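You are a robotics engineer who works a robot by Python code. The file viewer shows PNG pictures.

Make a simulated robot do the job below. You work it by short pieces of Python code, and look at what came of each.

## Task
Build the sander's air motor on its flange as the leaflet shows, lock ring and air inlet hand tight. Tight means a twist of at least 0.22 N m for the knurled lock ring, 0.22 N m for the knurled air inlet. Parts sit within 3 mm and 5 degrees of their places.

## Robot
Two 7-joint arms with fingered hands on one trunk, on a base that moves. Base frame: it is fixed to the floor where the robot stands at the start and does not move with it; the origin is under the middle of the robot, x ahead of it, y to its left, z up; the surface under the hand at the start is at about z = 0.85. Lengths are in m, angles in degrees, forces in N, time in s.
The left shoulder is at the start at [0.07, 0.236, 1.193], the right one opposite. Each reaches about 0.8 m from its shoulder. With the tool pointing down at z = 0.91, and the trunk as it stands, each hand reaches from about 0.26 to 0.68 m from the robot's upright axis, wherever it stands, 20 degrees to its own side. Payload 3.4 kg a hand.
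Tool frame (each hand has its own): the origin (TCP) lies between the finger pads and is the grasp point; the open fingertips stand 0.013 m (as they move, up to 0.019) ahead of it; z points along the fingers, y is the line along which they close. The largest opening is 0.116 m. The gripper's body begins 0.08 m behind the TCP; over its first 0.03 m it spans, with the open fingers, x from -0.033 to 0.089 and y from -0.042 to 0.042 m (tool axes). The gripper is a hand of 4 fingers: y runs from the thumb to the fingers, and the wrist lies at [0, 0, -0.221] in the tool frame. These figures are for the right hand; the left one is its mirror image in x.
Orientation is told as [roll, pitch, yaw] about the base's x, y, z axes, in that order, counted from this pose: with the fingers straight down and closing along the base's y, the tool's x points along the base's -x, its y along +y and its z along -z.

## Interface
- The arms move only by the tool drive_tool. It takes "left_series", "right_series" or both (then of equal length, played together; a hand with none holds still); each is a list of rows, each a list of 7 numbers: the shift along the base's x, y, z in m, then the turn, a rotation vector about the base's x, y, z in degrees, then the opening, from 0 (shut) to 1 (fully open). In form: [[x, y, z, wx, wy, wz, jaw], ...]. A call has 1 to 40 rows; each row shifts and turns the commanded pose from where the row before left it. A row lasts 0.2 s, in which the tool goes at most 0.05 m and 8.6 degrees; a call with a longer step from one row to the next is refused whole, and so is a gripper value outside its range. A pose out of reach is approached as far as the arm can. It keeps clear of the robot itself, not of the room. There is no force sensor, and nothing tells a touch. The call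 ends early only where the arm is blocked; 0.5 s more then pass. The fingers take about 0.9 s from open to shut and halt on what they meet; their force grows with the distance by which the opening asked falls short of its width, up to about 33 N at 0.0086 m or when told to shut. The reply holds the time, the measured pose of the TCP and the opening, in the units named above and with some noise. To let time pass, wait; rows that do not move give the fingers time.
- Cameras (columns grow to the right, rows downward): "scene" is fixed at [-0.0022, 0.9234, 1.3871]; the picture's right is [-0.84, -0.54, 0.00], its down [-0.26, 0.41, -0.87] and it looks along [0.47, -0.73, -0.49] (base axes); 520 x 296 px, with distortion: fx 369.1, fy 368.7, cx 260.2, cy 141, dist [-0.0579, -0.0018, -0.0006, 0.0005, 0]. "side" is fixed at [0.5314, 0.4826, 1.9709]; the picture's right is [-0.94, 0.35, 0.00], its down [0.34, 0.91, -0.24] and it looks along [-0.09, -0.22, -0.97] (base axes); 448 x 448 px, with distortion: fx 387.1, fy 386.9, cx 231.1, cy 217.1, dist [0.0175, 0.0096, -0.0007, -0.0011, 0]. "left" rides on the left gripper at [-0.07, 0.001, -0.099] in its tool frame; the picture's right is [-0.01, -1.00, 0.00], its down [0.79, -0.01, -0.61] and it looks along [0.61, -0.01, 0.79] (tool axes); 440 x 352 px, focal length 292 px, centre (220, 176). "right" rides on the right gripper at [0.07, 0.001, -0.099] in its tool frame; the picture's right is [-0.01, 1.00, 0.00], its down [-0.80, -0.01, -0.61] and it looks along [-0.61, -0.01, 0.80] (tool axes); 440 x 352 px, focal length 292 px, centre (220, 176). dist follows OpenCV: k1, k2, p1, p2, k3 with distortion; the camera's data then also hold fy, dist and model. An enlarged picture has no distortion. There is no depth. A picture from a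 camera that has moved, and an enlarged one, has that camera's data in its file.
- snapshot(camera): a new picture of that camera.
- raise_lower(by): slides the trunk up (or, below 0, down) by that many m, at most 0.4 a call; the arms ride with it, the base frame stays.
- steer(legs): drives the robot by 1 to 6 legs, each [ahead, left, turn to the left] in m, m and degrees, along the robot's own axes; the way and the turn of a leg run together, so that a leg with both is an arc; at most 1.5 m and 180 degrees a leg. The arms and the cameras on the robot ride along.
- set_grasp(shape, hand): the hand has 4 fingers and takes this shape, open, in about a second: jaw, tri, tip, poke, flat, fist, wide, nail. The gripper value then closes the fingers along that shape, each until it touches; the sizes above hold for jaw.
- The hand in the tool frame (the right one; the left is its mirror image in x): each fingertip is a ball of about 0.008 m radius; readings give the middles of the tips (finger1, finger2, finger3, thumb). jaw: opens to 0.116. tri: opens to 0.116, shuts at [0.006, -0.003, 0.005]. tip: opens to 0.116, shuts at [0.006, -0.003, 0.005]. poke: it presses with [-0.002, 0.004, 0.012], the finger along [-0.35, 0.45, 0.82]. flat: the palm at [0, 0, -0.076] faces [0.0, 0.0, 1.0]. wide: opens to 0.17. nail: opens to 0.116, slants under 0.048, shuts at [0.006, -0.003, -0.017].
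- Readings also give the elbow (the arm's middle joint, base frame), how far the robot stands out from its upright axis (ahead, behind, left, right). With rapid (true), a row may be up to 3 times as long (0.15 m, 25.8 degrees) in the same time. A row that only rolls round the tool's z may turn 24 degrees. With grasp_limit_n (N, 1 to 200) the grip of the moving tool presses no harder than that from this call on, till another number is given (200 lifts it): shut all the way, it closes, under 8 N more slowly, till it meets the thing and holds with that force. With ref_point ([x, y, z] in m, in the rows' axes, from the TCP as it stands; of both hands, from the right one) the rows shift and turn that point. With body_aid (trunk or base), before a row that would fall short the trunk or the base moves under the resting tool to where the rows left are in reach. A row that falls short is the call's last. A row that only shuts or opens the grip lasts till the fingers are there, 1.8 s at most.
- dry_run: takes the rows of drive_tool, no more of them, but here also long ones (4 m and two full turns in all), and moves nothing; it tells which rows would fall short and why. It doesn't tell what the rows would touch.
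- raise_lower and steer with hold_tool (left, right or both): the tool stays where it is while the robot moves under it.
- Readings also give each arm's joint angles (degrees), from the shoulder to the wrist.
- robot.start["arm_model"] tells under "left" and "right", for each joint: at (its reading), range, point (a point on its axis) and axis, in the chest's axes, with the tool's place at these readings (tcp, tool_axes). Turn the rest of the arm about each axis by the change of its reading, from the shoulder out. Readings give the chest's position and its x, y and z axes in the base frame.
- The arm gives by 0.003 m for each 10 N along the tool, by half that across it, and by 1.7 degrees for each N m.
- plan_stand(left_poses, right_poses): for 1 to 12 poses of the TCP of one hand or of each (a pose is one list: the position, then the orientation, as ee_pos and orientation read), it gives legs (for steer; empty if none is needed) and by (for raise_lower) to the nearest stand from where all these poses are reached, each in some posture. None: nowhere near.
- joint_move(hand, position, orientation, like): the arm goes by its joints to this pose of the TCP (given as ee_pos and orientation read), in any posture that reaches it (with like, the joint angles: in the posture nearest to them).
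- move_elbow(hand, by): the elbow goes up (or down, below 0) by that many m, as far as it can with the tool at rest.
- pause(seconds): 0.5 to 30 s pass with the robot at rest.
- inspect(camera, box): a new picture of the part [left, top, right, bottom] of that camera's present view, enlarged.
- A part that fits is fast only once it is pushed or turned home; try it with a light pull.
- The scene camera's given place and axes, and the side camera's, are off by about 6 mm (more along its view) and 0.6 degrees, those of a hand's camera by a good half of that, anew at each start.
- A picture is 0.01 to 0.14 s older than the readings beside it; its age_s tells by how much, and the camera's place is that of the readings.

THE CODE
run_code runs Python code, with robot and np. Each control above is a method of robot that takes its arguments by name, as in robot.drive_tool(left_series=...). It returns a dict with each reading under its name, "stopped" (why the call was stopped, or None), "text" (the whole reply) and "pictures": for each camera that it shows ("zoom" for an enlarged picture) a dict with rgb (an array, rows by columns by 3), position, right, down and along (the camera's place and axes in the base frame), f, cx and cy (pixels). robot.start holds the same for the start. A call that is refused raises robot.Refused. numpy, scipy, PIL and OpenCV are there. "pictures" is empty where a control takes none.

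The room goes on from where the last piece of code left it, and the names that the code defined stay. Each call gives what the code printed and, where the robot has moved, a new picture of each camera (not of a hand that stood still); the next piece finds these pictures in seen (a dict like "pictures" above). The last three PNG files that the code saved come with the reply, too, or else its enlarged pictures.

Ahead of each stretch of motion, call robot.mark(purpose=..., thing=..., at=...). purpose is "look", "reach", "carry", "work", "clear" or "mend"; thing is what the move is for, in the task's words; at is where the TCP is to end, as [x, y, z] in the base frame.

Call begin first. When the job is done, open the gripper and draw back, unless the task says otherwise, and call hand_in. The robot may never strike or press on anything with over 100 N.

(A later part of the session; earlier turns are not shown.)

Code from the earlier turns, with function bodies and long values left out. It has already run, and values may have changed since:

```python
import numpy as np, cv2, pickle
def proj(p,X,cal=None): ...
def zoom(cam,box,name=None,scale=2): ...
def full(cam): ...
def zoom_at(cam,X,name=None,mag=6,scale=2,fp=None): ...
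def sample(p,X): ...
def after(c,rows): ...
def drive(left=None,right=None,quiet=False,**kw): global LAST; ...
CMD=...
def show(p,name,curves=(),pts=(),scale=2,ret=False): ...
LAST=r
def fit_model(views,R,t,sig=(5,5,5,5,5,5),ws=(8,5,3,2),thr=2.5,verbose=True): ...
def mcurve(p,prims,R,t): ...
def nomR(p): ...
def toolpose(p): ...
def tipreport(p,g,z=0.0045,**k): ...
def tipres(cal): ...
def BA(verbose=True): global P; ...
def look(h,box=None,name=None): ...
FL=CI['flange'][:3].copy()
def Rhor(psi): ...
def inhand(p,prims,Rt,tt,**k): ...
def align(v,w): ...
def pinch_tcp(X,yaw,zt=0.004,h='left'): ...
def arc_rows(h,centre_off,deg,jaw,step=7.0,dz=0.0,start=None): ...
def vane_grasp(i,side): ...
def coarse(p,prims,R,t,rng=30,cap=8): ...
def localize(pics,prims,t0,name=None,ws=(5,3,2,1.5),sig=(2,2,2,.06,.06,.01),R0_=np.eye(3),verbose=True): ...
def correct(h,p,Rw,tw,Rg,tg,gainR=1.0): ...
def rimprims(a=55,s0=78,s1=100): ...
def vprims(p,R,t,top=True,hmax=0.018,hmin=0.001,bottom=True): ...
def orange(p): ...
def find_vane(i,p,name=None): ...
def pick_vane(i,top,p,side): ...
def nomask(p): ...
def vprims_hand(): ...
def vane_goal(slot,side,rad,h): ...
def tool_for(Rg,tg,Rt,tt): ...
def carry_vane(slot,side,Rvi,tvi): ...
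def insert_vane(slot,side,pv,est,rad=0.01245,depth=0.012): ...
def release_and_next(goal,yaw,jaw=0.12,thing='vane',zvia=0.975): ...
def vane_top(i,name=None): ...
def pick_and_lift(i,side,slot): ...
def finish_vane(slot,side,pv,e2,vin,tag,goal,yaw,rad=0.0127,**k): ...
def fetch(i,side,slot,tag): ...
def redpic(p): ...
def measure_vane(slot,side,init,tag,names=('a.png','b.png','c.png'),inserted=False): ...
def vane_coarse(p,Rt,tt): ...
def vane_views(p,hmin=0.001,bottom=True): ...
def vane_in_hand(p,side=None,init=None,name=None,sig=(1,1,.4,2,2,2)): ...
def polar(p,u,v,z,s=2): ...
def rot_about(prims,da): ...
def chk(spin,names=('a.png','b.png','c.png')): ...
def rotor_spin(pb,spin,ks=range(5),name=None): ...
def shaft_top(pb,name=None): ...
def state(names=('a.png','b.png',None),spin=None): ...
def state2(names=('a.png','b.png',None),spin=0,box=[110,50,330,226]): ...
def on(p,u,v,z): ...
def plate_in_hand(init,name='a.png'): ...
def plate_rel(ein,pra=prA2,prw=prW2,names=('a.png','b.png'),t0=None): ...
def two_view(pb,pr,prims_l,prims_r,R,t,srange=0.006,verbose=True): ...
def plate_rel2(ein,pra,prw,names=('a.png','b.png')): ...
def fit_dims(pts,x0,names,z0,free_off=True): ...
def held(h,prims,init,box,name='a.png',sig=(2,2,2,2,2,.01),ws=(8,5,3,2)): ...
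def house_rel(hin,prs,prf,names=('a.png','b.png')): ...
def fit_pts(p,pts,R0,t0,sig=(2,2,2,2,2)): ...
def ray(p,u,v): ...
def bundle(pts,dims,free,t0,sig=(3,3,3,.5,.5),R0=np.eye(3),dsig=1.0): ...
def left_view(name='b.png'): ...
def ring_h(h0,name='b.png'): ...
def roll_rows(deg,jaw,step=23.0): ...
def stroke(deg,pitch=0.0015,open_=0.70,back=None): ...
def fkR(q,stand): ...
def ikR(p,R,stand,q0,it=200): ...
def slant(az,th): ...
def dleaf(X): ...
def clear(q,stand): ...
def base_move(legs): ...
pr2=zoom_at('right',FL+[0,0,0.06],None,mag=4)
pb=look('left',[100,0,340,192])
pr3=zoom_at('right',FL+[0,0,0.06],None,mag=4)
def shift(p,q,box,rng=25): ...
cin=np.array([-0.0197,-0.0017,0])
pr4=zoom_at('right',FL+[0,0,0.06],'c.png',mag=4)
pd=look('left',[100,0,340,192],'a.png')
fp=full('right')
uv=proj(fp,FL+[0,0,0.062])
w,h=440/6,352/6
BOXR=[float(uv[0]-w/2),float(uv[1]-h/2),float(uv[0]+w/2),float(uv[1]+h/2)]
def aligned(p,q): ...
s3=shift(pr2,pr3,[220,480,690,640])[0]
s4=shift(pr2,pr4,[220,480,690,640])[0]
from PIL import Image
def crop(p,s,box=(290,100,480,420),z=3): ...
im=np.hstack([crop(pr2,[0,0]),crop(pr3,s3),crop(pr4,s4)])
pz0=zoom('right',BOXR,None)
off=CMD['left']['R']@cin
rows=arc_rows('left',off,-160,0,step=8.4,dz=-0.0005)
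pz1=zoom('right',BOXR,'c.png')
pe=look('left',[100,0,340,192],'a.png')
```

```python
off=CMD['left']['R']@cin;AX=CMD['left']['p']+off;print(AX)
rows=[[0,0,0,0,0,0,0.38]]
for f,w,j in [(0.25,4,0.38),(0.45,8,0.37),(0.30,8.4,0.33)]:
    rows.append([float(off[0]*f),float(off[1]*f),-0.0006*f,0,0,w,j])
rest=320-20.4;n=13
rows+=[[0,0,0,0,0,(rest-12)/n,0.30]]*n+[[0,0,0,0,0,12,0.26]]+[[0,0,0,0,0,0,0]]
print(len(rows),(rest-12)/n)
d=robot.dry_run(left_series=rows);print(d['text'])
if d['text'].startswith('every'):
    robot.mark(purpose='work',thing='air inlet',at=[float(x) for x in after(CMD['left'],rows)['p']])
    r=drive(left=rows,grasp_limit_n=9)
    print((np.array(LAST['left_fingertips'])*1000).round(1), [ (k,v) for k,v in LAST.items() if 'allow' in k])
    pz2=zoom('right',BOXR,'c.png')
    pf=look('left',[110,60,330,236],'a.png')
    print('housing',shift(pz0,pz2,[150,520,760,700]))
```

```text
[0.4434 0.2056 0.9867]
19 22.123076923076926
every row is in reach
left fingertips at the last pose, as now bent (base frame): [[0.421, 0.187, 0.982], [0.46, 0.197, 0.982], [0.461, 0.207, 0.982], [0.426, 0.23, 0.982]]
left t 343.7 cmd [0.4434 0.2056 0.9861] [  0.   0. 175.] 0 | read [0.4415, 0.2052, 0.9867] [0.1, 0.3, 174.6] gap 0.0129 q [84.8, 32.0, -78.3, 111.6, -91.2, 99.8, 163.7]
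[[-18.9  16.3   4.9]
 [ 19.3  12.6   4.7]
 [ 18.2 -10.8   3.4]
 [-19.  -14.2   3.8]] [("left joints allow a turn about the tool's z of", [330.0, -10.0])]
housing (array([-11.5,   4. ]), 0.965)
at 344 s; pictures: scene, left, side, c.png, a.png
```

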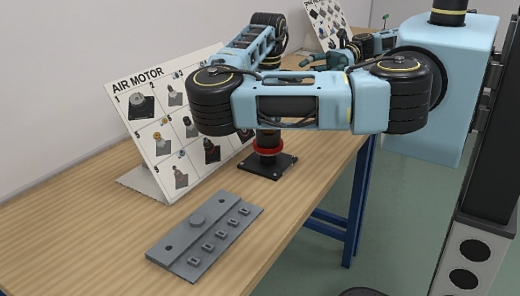

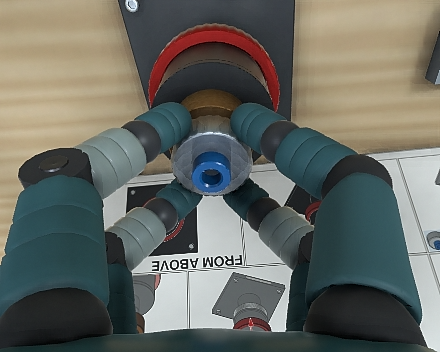

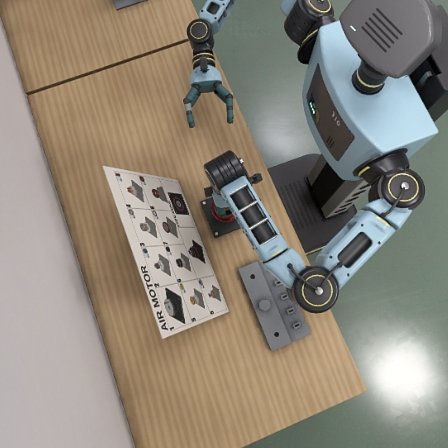

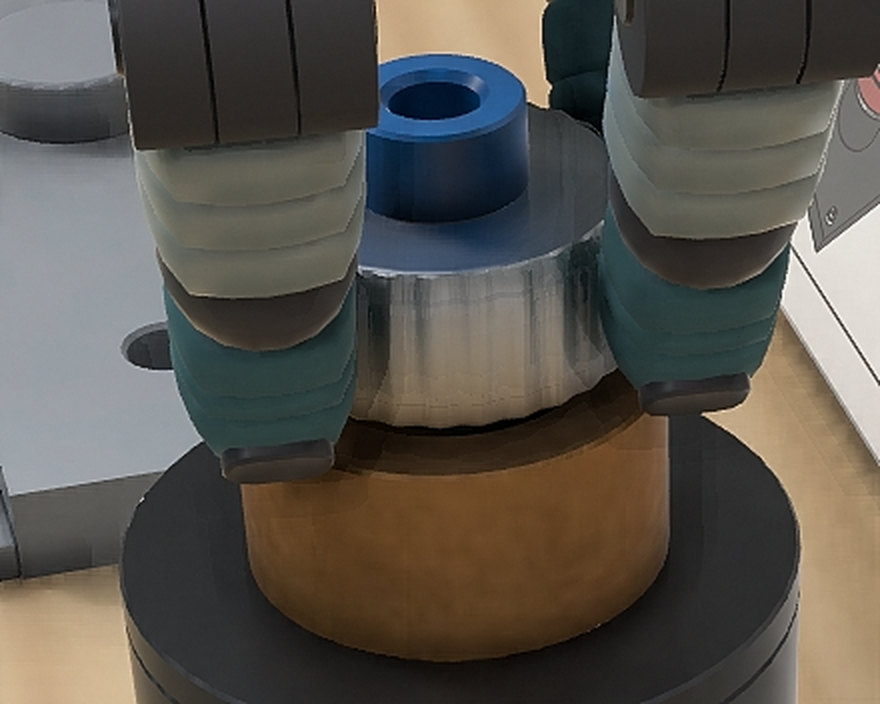

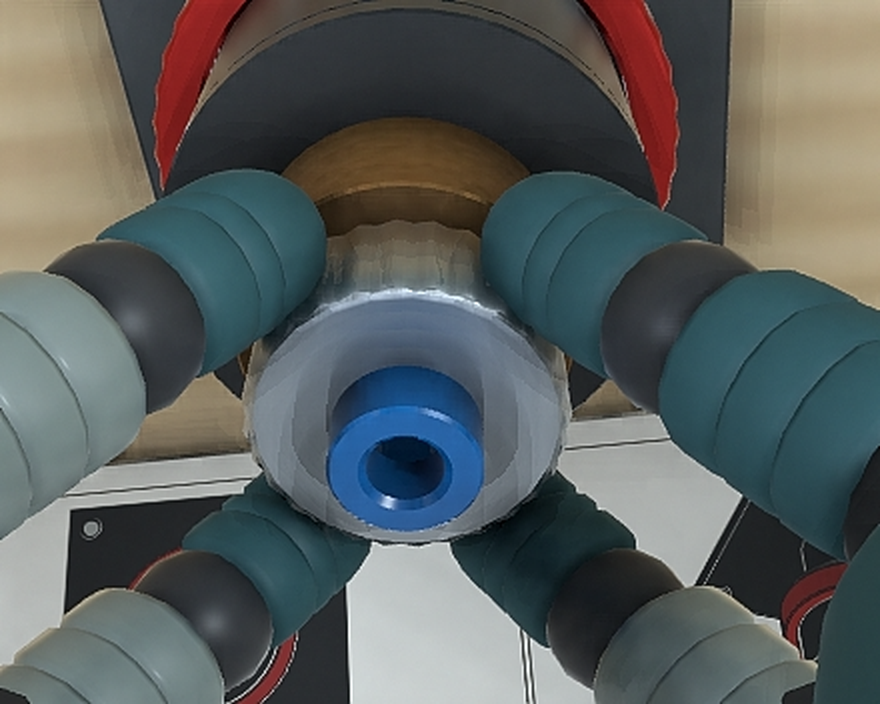

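```python
def cw(deg,d0=(0,0,0),dz=-0.0006):
    n=int(np.ceil((deg-16)/23.5))
    return [[float(d0[0]),float(d0[1]),float(d0[2]),0,0,-8.0,0]]+[[0,0,0,0,0,-(deg-16)/n,0]]*n+[[0,0,dz,0,0,-8.0,0]]
rows=cw(320,(-0.0005,-0.0004,-0.0006))
robot.mark(purpose='work',thing='air inlet',at=[float(x) for x in after(CMD['left'],rows)['p']])
r=drive(left=rows,grasp_limit_n=9)
print((np.array(LAST['left_fingertips'])*1000).round(1), [ (k,v) for k,v in LAST.items() if 'allow' in k])
pz3=zoom('right',BOXR,'c.png')
pf2=look('left',[110,60,330,236],'a.png')
print('housing',shift(pz0,pz3,[150,520,760,700]),'blue',shift(pz2,pz3,[380,45,530,150]))
```

```text
left t 347.3 cmd [0.4429 0.2052 0.9849] [   0.    0. -145.] 0 | read [0.4416, 0.2043, 0.986] [0.0, 0.0, -145.2] gap 0.0105 q [85.3, 32.0, -79.4, 111.4, -90.9, 98.9, -156.0]
[[-18.7  13.6   4.1]
 [ 18.7  11.8   4. ]
 [ 18.9  -9.8   4.1]
 [-18.7 -12.4   4.5]] [("left joints allow a turn about the tool's z of", [10.0, -330.0])]
housing (array([-10.,   0.]), 0.922) blue (array([-24. ,  21.5]), 0.293)
at 347 s; pictures: scene, left, side, c.png, a.png
```

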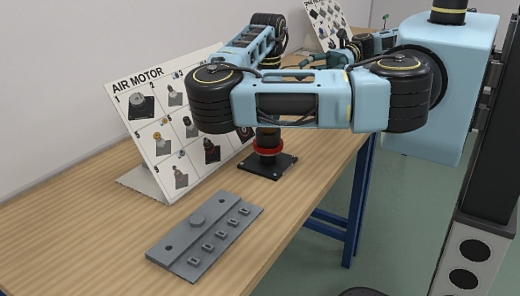

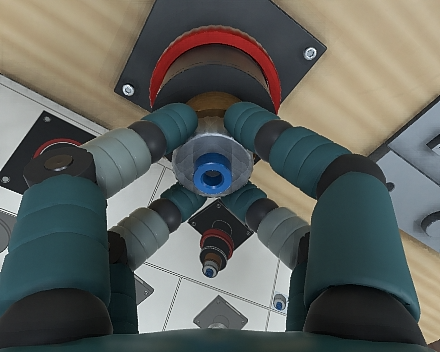

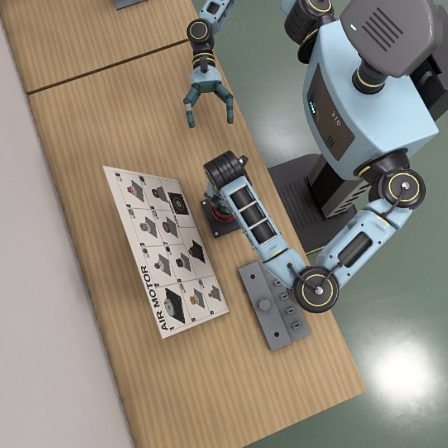

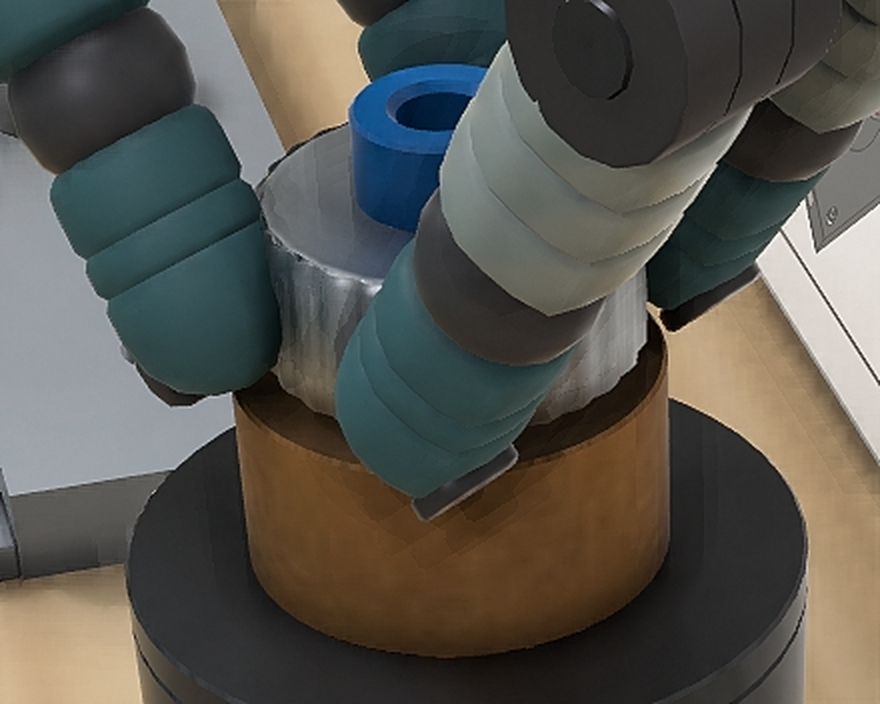

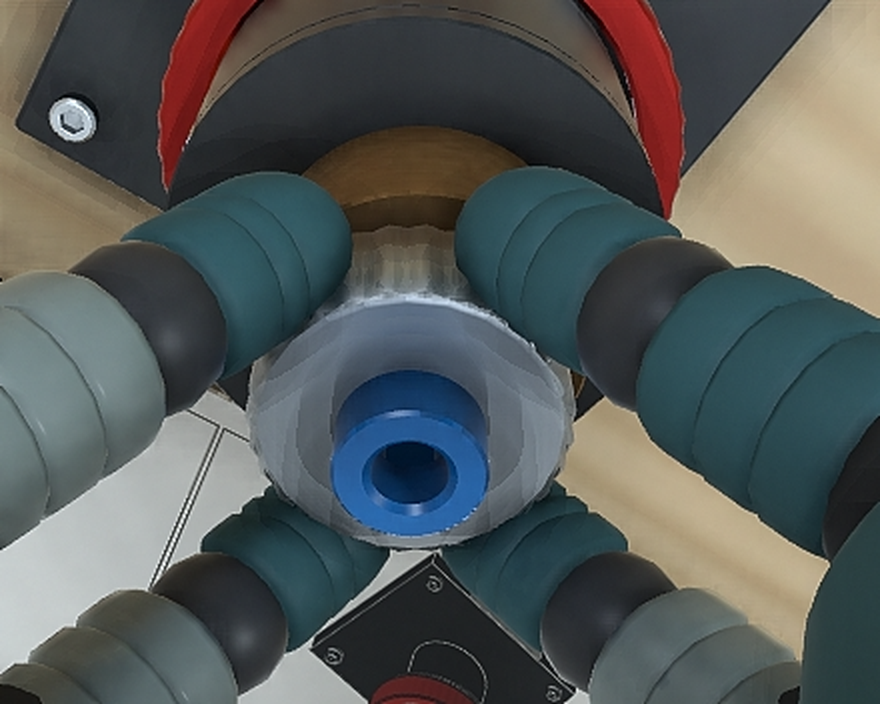

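```python
rows=[[0,0,0,0,0,0,0.28]]+roll_rows(320,0.28,23.5)+[[0,0,0,0,0,0,0]]+cw(240,(0,0,-0.0004),dz=-0.0004)
print(len(rows))
robot.mark(purpose='work',thing='air inlet',at=[float(x) for x in after(CMD['left'],rows)['p']])
r=drive(left=rows,grasp_limit_n=9)
print((np.array(LAST['left_fingertips'])*1000).round(1), [ (k,v) for k,v in LAST.items() if 'allow' in k])
pz4=zoom('right',BOXR,'c.png')
pf3=look('left',[110,60,330,236],'a.png')
print('housing',shift(pz0,pz4,[150,520,760,700]),'blue',shift(pz1,pz4,[380,45,530,150]))
```

```text
29
left t 356.3 cmd [0.4429 0.2052 0.9841] [  0.   0. -65.] 0 | read [0.4421, 0.2054, 0.9839] [-0.1, 0.3, -65.0] gap 0.0111 q [84.9, 31.6, -79.2, 111.1, -91.1, 99.4, -75.7]
[[-18.7  13.6   4.1]
 [ 18.8  11.4   3.9]
 [ 19.5 -12.7   4.2]
 [-20.  -12.9   3.5]] [("left joints allow a turn about the tool's z of", [90.0, -250.0])]
housing (array([4., 4.]), 0.945) blue (array([10., 16.]), 0.405)
at 356 s; pictures: scene, left, side, c.png, a.png
```

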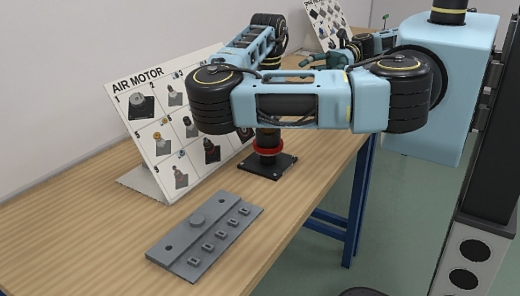

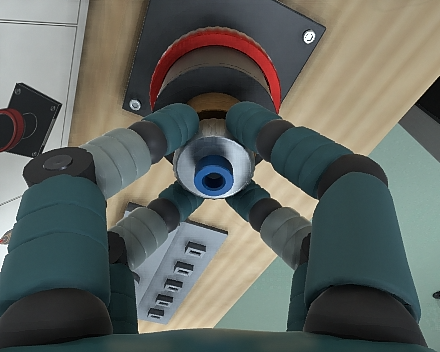

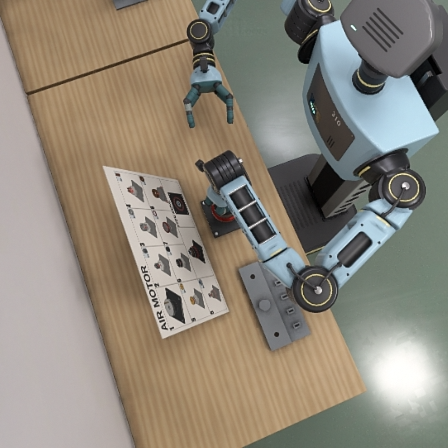

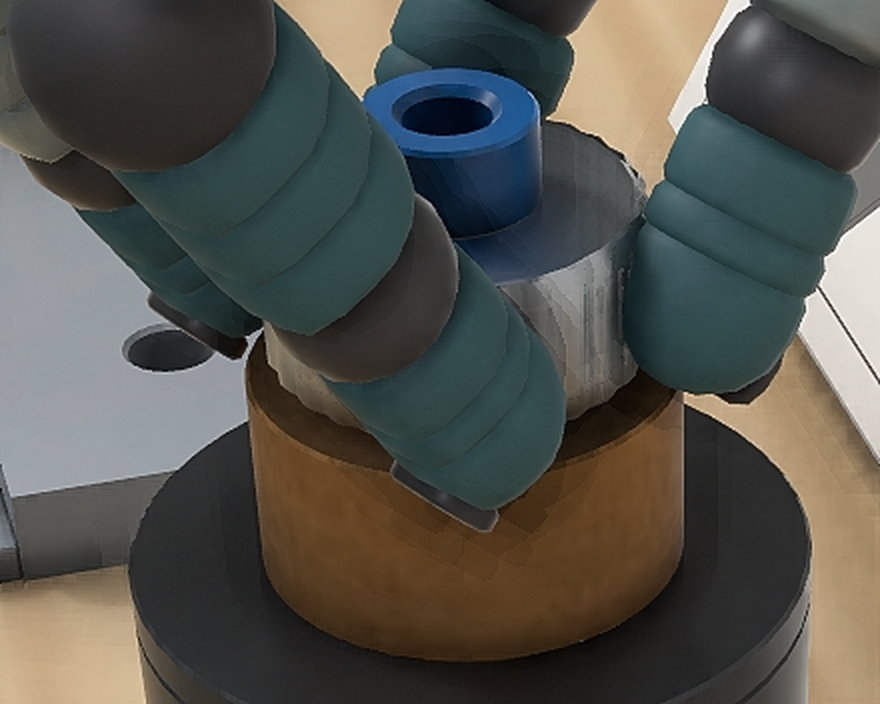

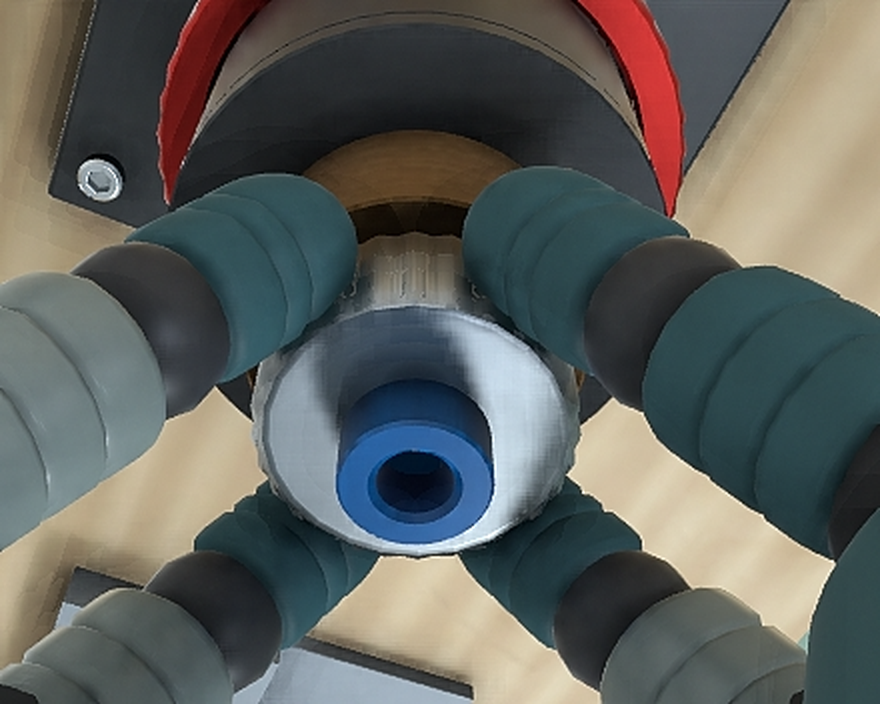

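```python
q1=zoom_at('right',FL+[0,0,0.025],'a.png',mag=3)
q2=zoom_at('scene',FL+[0,0,0.03],'b.png',mag=6)
def crop2(p,box,z=2):
    im=Image.fromarray(p['rgb']).resize((880*z,704*z),Image.BICUBIC)
    return np.array(im.crop([int(v*z) for v in box]))
im=np.vstack([np.hstack([crop2(p,(100,330,820,704),1) for p in (pz0,pz1)]),np.hstack([crop2(p,(100,330,820,704),1) for p in (pz3,pz4)])])
im=np.clip((im/255.)**0.55*255,0,255).astype(np.uint8)
Image.fromarray(im).save('c.png')
```

```text
at 356 s; pictures: a.png, b.png, c.png
```

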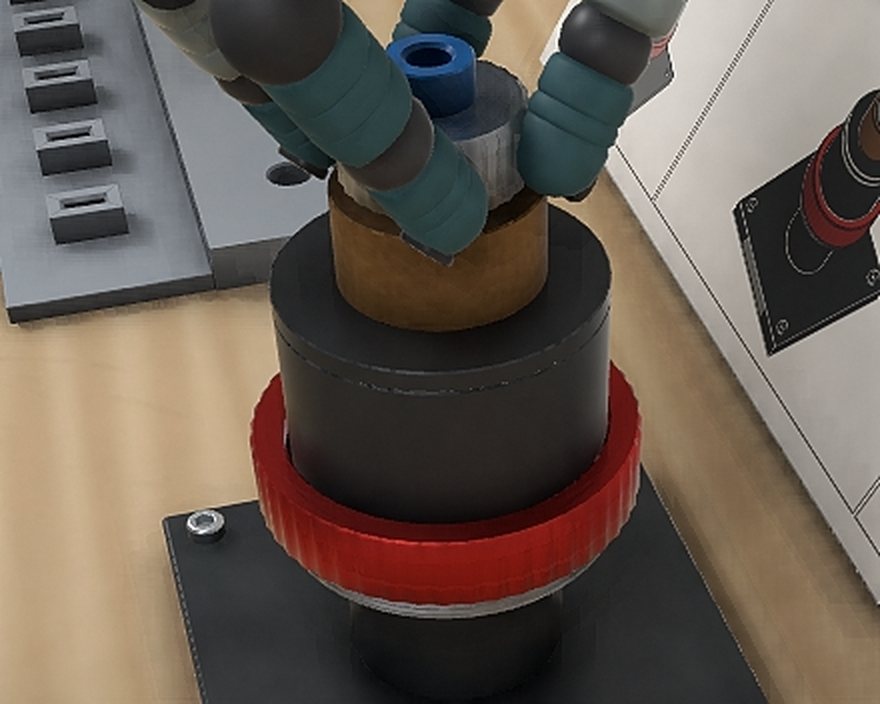

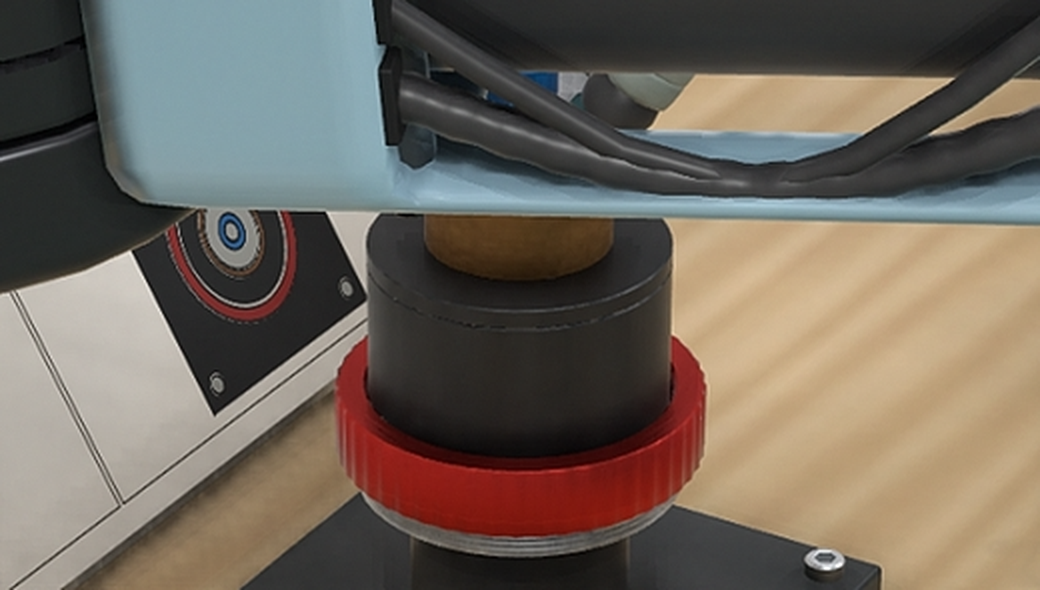

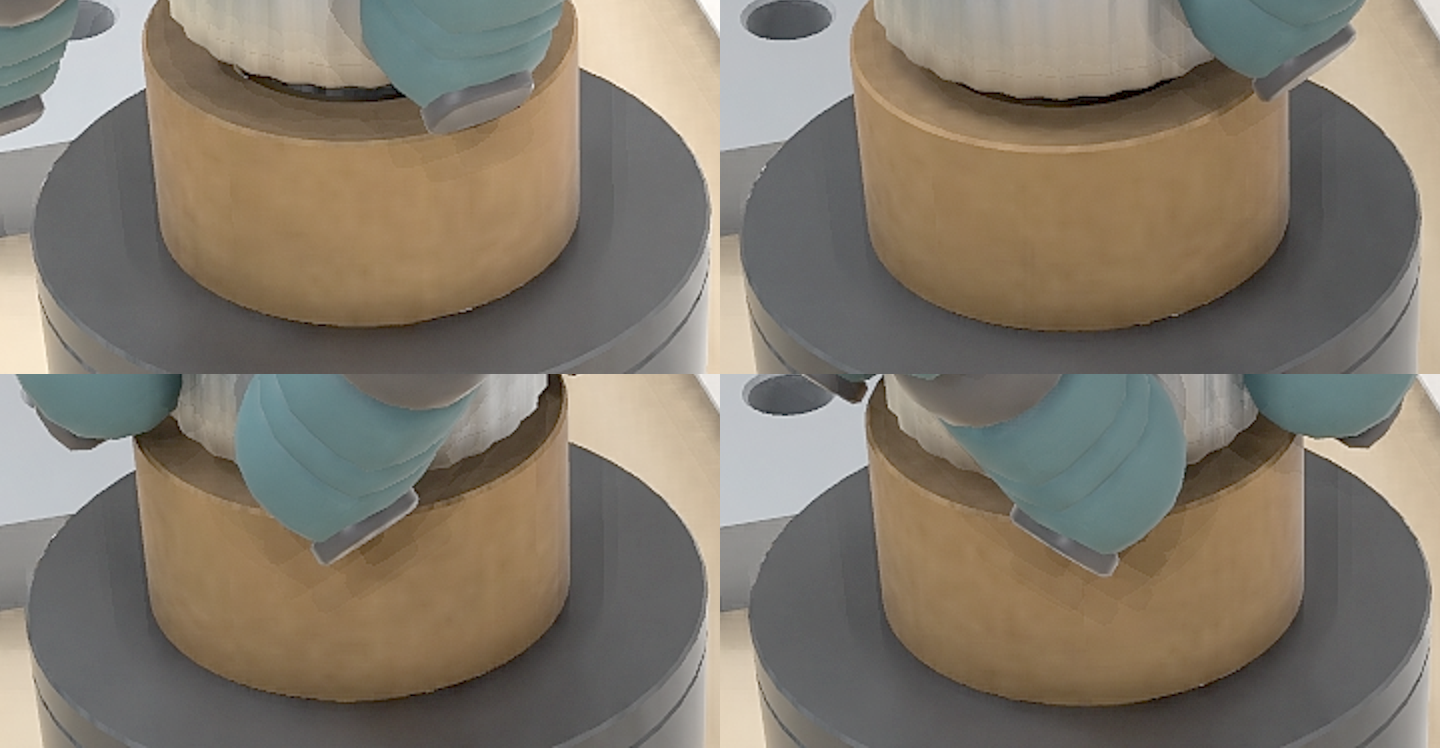

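```python
from scipy.ndimage import gaussian_filter
prS=[('arc',0.043,0.02,-70,70),('sil',0.02,0.046,0.054,1),('sil',0.02,0.046,0.054,-1)]
def unwrap(p,r=0.02,h0=0.044,h1=0.0595,fit=True):
    p.pop('dpose',None)
    t1=coarse(p,prS,np.eye(3),FL,rng=15)
    R,t=fit_model([(p,prS)],np.eye(3),t1,sig=(2,2,2,.05,.05,.01),ws=(4,2,1.5),verbose=False)
    a=np.radians(259+np.linspace(-75,75,601));hh=np.linspace(h1,h0,160);A,H=np.meshgrid(a,hh)
    X=np.stack([t[0]+r*np.cos(A),t[1]+r*np.sin(A),t[2]+H],-1)
    im=sample(p,X).astype(float);g=im[...,0]+im[...,1]
    brown=(im[...,0]>im[...,2]*1.4)
    n=gaussian_filter(g*brown,2)/np.maximum(gaussian_filter(brown*1.,2),1e-3);b=gaussian_filter(g*brown,16)/np.maximum(gaussian_filter(brown*1.,16),1e-3)
    return np.where(brown,n/np.maximum(b,1)-1,0)
U=[unwrap(p) for p in (pz0,pz1,pz2,pz3,pz4)]
im=np.vstack([np.clip(128+u*2200,0,255) for u in U]).astype(np.uint8);Image.fromarray(im).resize((1202,1600)).save('a.png')
```

```text
at 356 s; pictures: a.png
```

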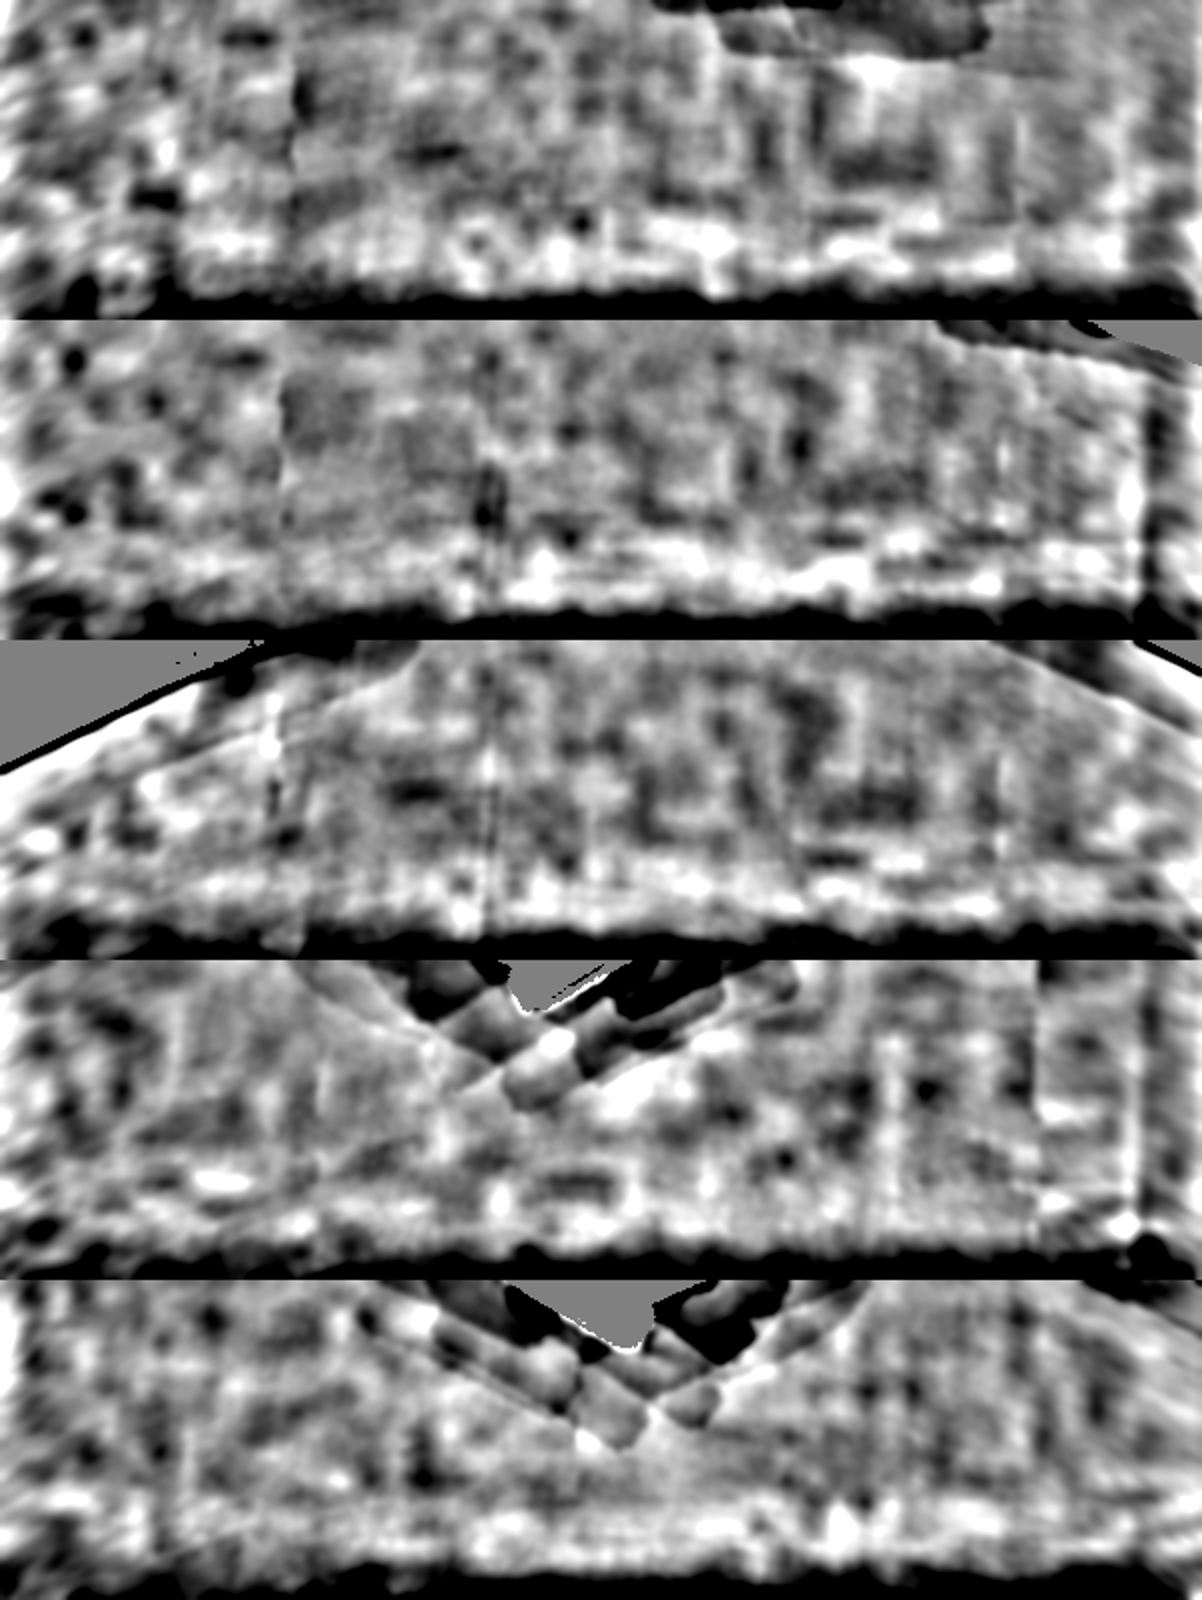

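```python
def unwrap_top(p):
    p.pop('dpose',None)
    t1=coarse(p,prS,np.eye(3),FL,rng=15)
    R,t=fit_model([(p,prS)],np.eye(3),t1,sig=(2,2,2,.05,.05,.01),ws=(4,2,1.5),verbose=False)
    a=np.radians(259+np.linspace(-120,120,961));rr=np.linspace(0.0215,0.0335,120);A,Rr_=np.meshgrid(a,rr)
    X=np.stack([t[0]+Rr_*np.cos(A),t[1]+Rr_*np.sin(A),t[2]+0.043+0*A],-1)
    g=sample(p,X).astype(float).sum(-1)
    return gaussian_filter(g,1.5)/np.maximum(gaussian_filter(g,(3,25)),1)-1
U2=[unwrap_top(p) for p in (pz0,pz1,pz2,pz3,pz4)]
im=np.vstack([np.clip(128+u*2500,0,255) for u in U2]).astype(np.uint8);Image.fromarray(im).resize((1442,1200)).save('a.png')
q3=zoom_at('right',FL+[0,0,0.022],None,mag=5)
im=np.clip((q3['rgb']/255.)**0.5*330-40,0,255).astype(np.uint8);Image.fromarray(im).resize((1320,1056),Image.BICUBIC).save('b.png')
```

```text
at 356 s; pictures: a.png, b.png
```

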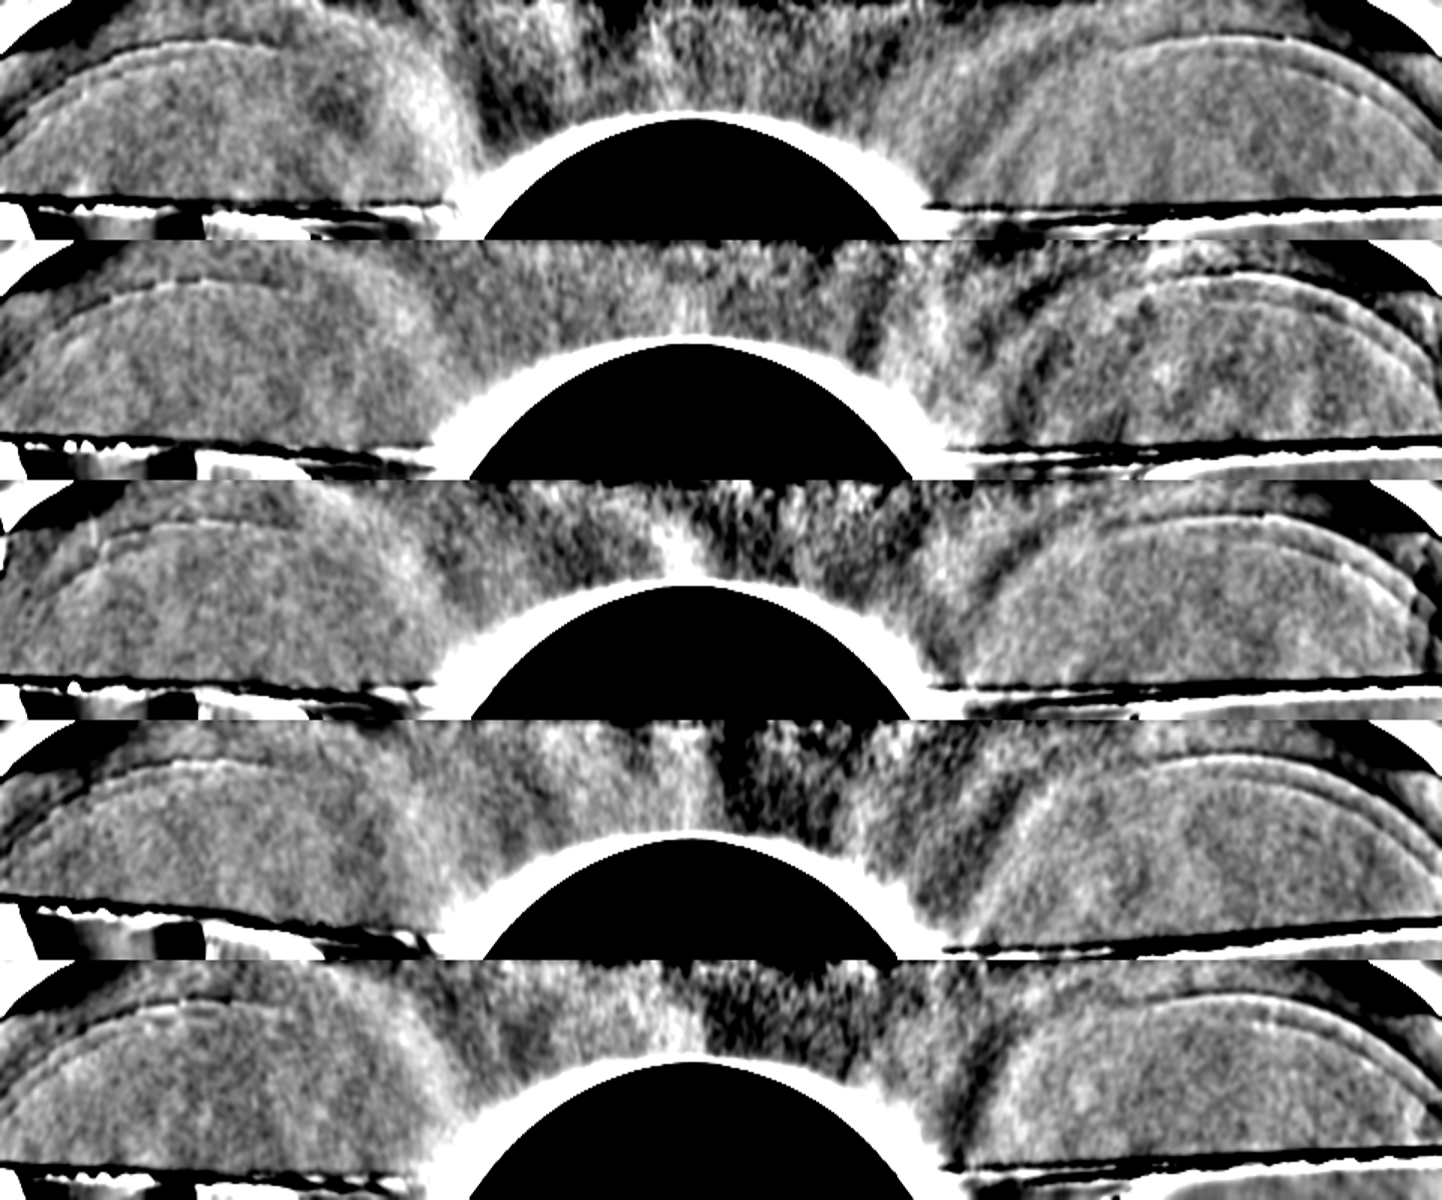

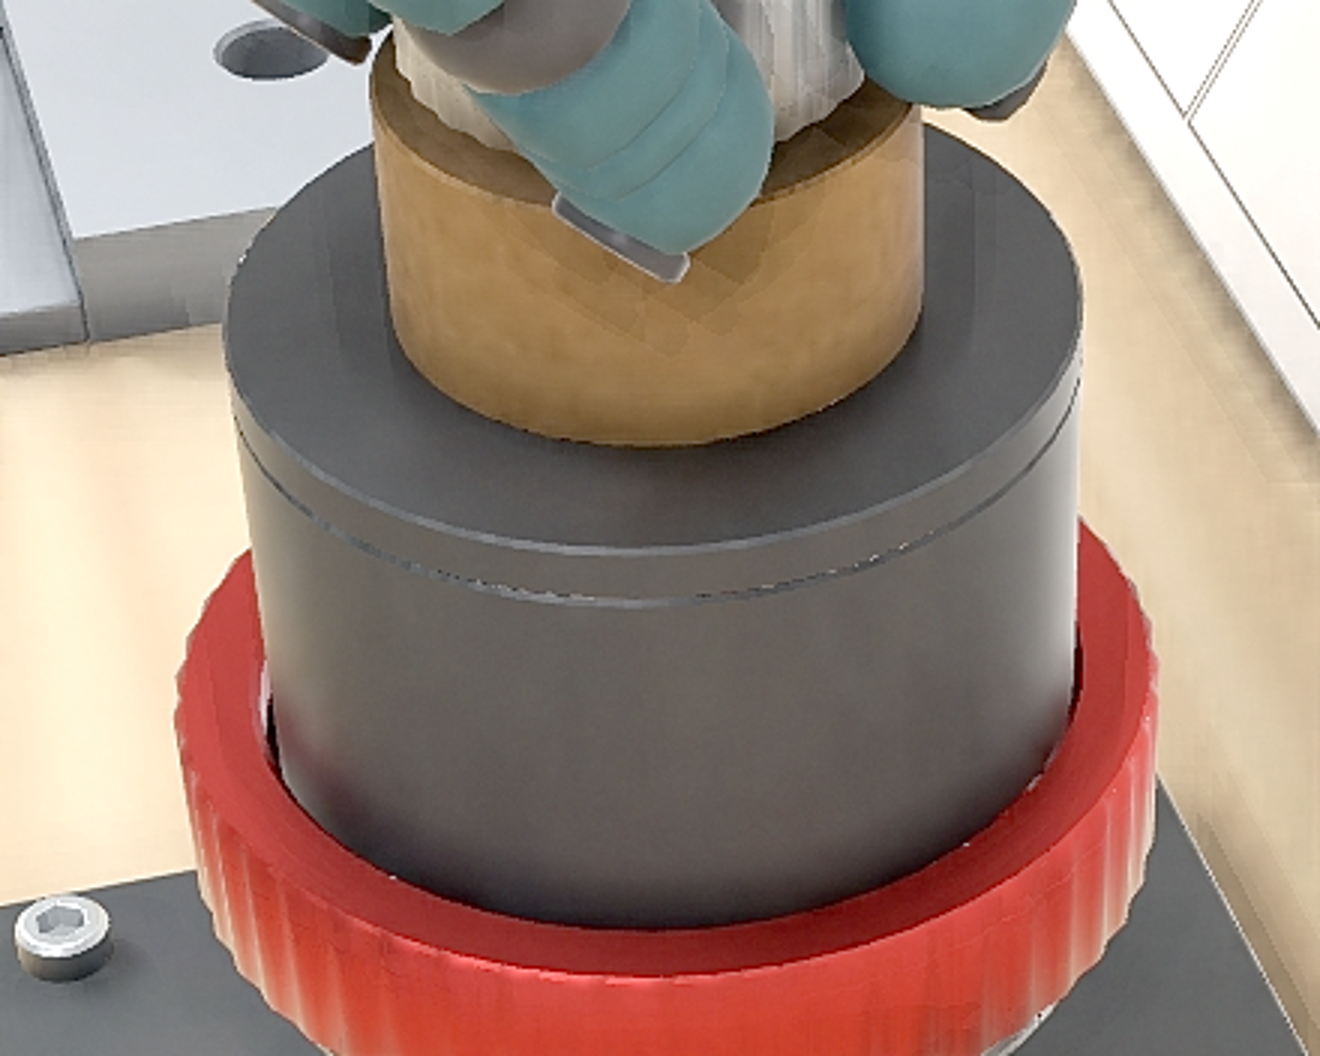

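```python
prSh=[('arc',0.0426,0.0324,-110,110),('arc',0.0378,0.0324,-75,75)]
prB=[('circ',0.0214,0.0049,0,359),('arc',0.0212,0.0080,100,260)]
def hmeas(p,h0,name=None):
    p.pop('dpose',None)
    t1=coarse(p,prSh,np.eye(3),FL,rng=15)
    R,t=fit_model([(p,prSh)],np.eye(3),t1,sig=(2,.3,2,.05,.05,.01),ws=(4,2,1.5),verbose=False)
    t2=coarse(p,prB,np.eye(3),t+[0,0,h0],rng=12)
    R2,t2=fit_model([(p,prB)],np.eye(3),t2,sig=(2,.3,2,.05,.05,.01),ws=(3,2,1.5),verbose=False)
    o=np.array(p['position']);c=t2+[0,0,0.0214];d=c-o;f=(t-o)[:2];f/=np.linalg.norm(f);s=((t-o)[:2]@f)/(d[:2]@f);c=o+d*s
    if name: show(p,name,[mcurve(p,prSh,R,t),mcurve(p,prB,R2,t2)])
    return ((c-t)*1000-[0,0,21.4]).round(2),((t-FL)*1000).round(2)
for p,h0,nm in [(pr4,.0646,None),(pz0,.0646,None),(pz1,.064,None),(pz2,.064,None),(pz3,.0627,None),(pz4,.0627,None),(q1,.0627,'a.png')]: print(hmeas(p,h0,nm))
zoom('right',[270,20,440,156],'b.png');zoom('scene',[95,60,265,210],'c.png')
```

```text
(array([-0.2 ,  0.04, 65.55]), array([ 2.  , -0.49, -0.08]))
(array([-0.01,  0.  , 65.96]), array([ 1.8 , -0.62, -0.42]))
(array([ 0.1 , -0.02, 65.49]), array([ 1.33, -0.3 ,  0.05]))
(array([-0.1 ,  0.02, 65.45]), array([ 1.17, -0.1 ,  0.04]))
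(array([ 0.09, -0.02, 64.61]), array([ 1.69, -0.43,  0.22]))
(array([ 0.05, -0.01, 64.34]), array([ 0.92, -0.44,  0.09]))
(array([ 0.01, -0.  , 63.7 ]), array([1.29, 0.49, 0.25]))
at 356 s; pictures: a.png, b.png, c.png
```

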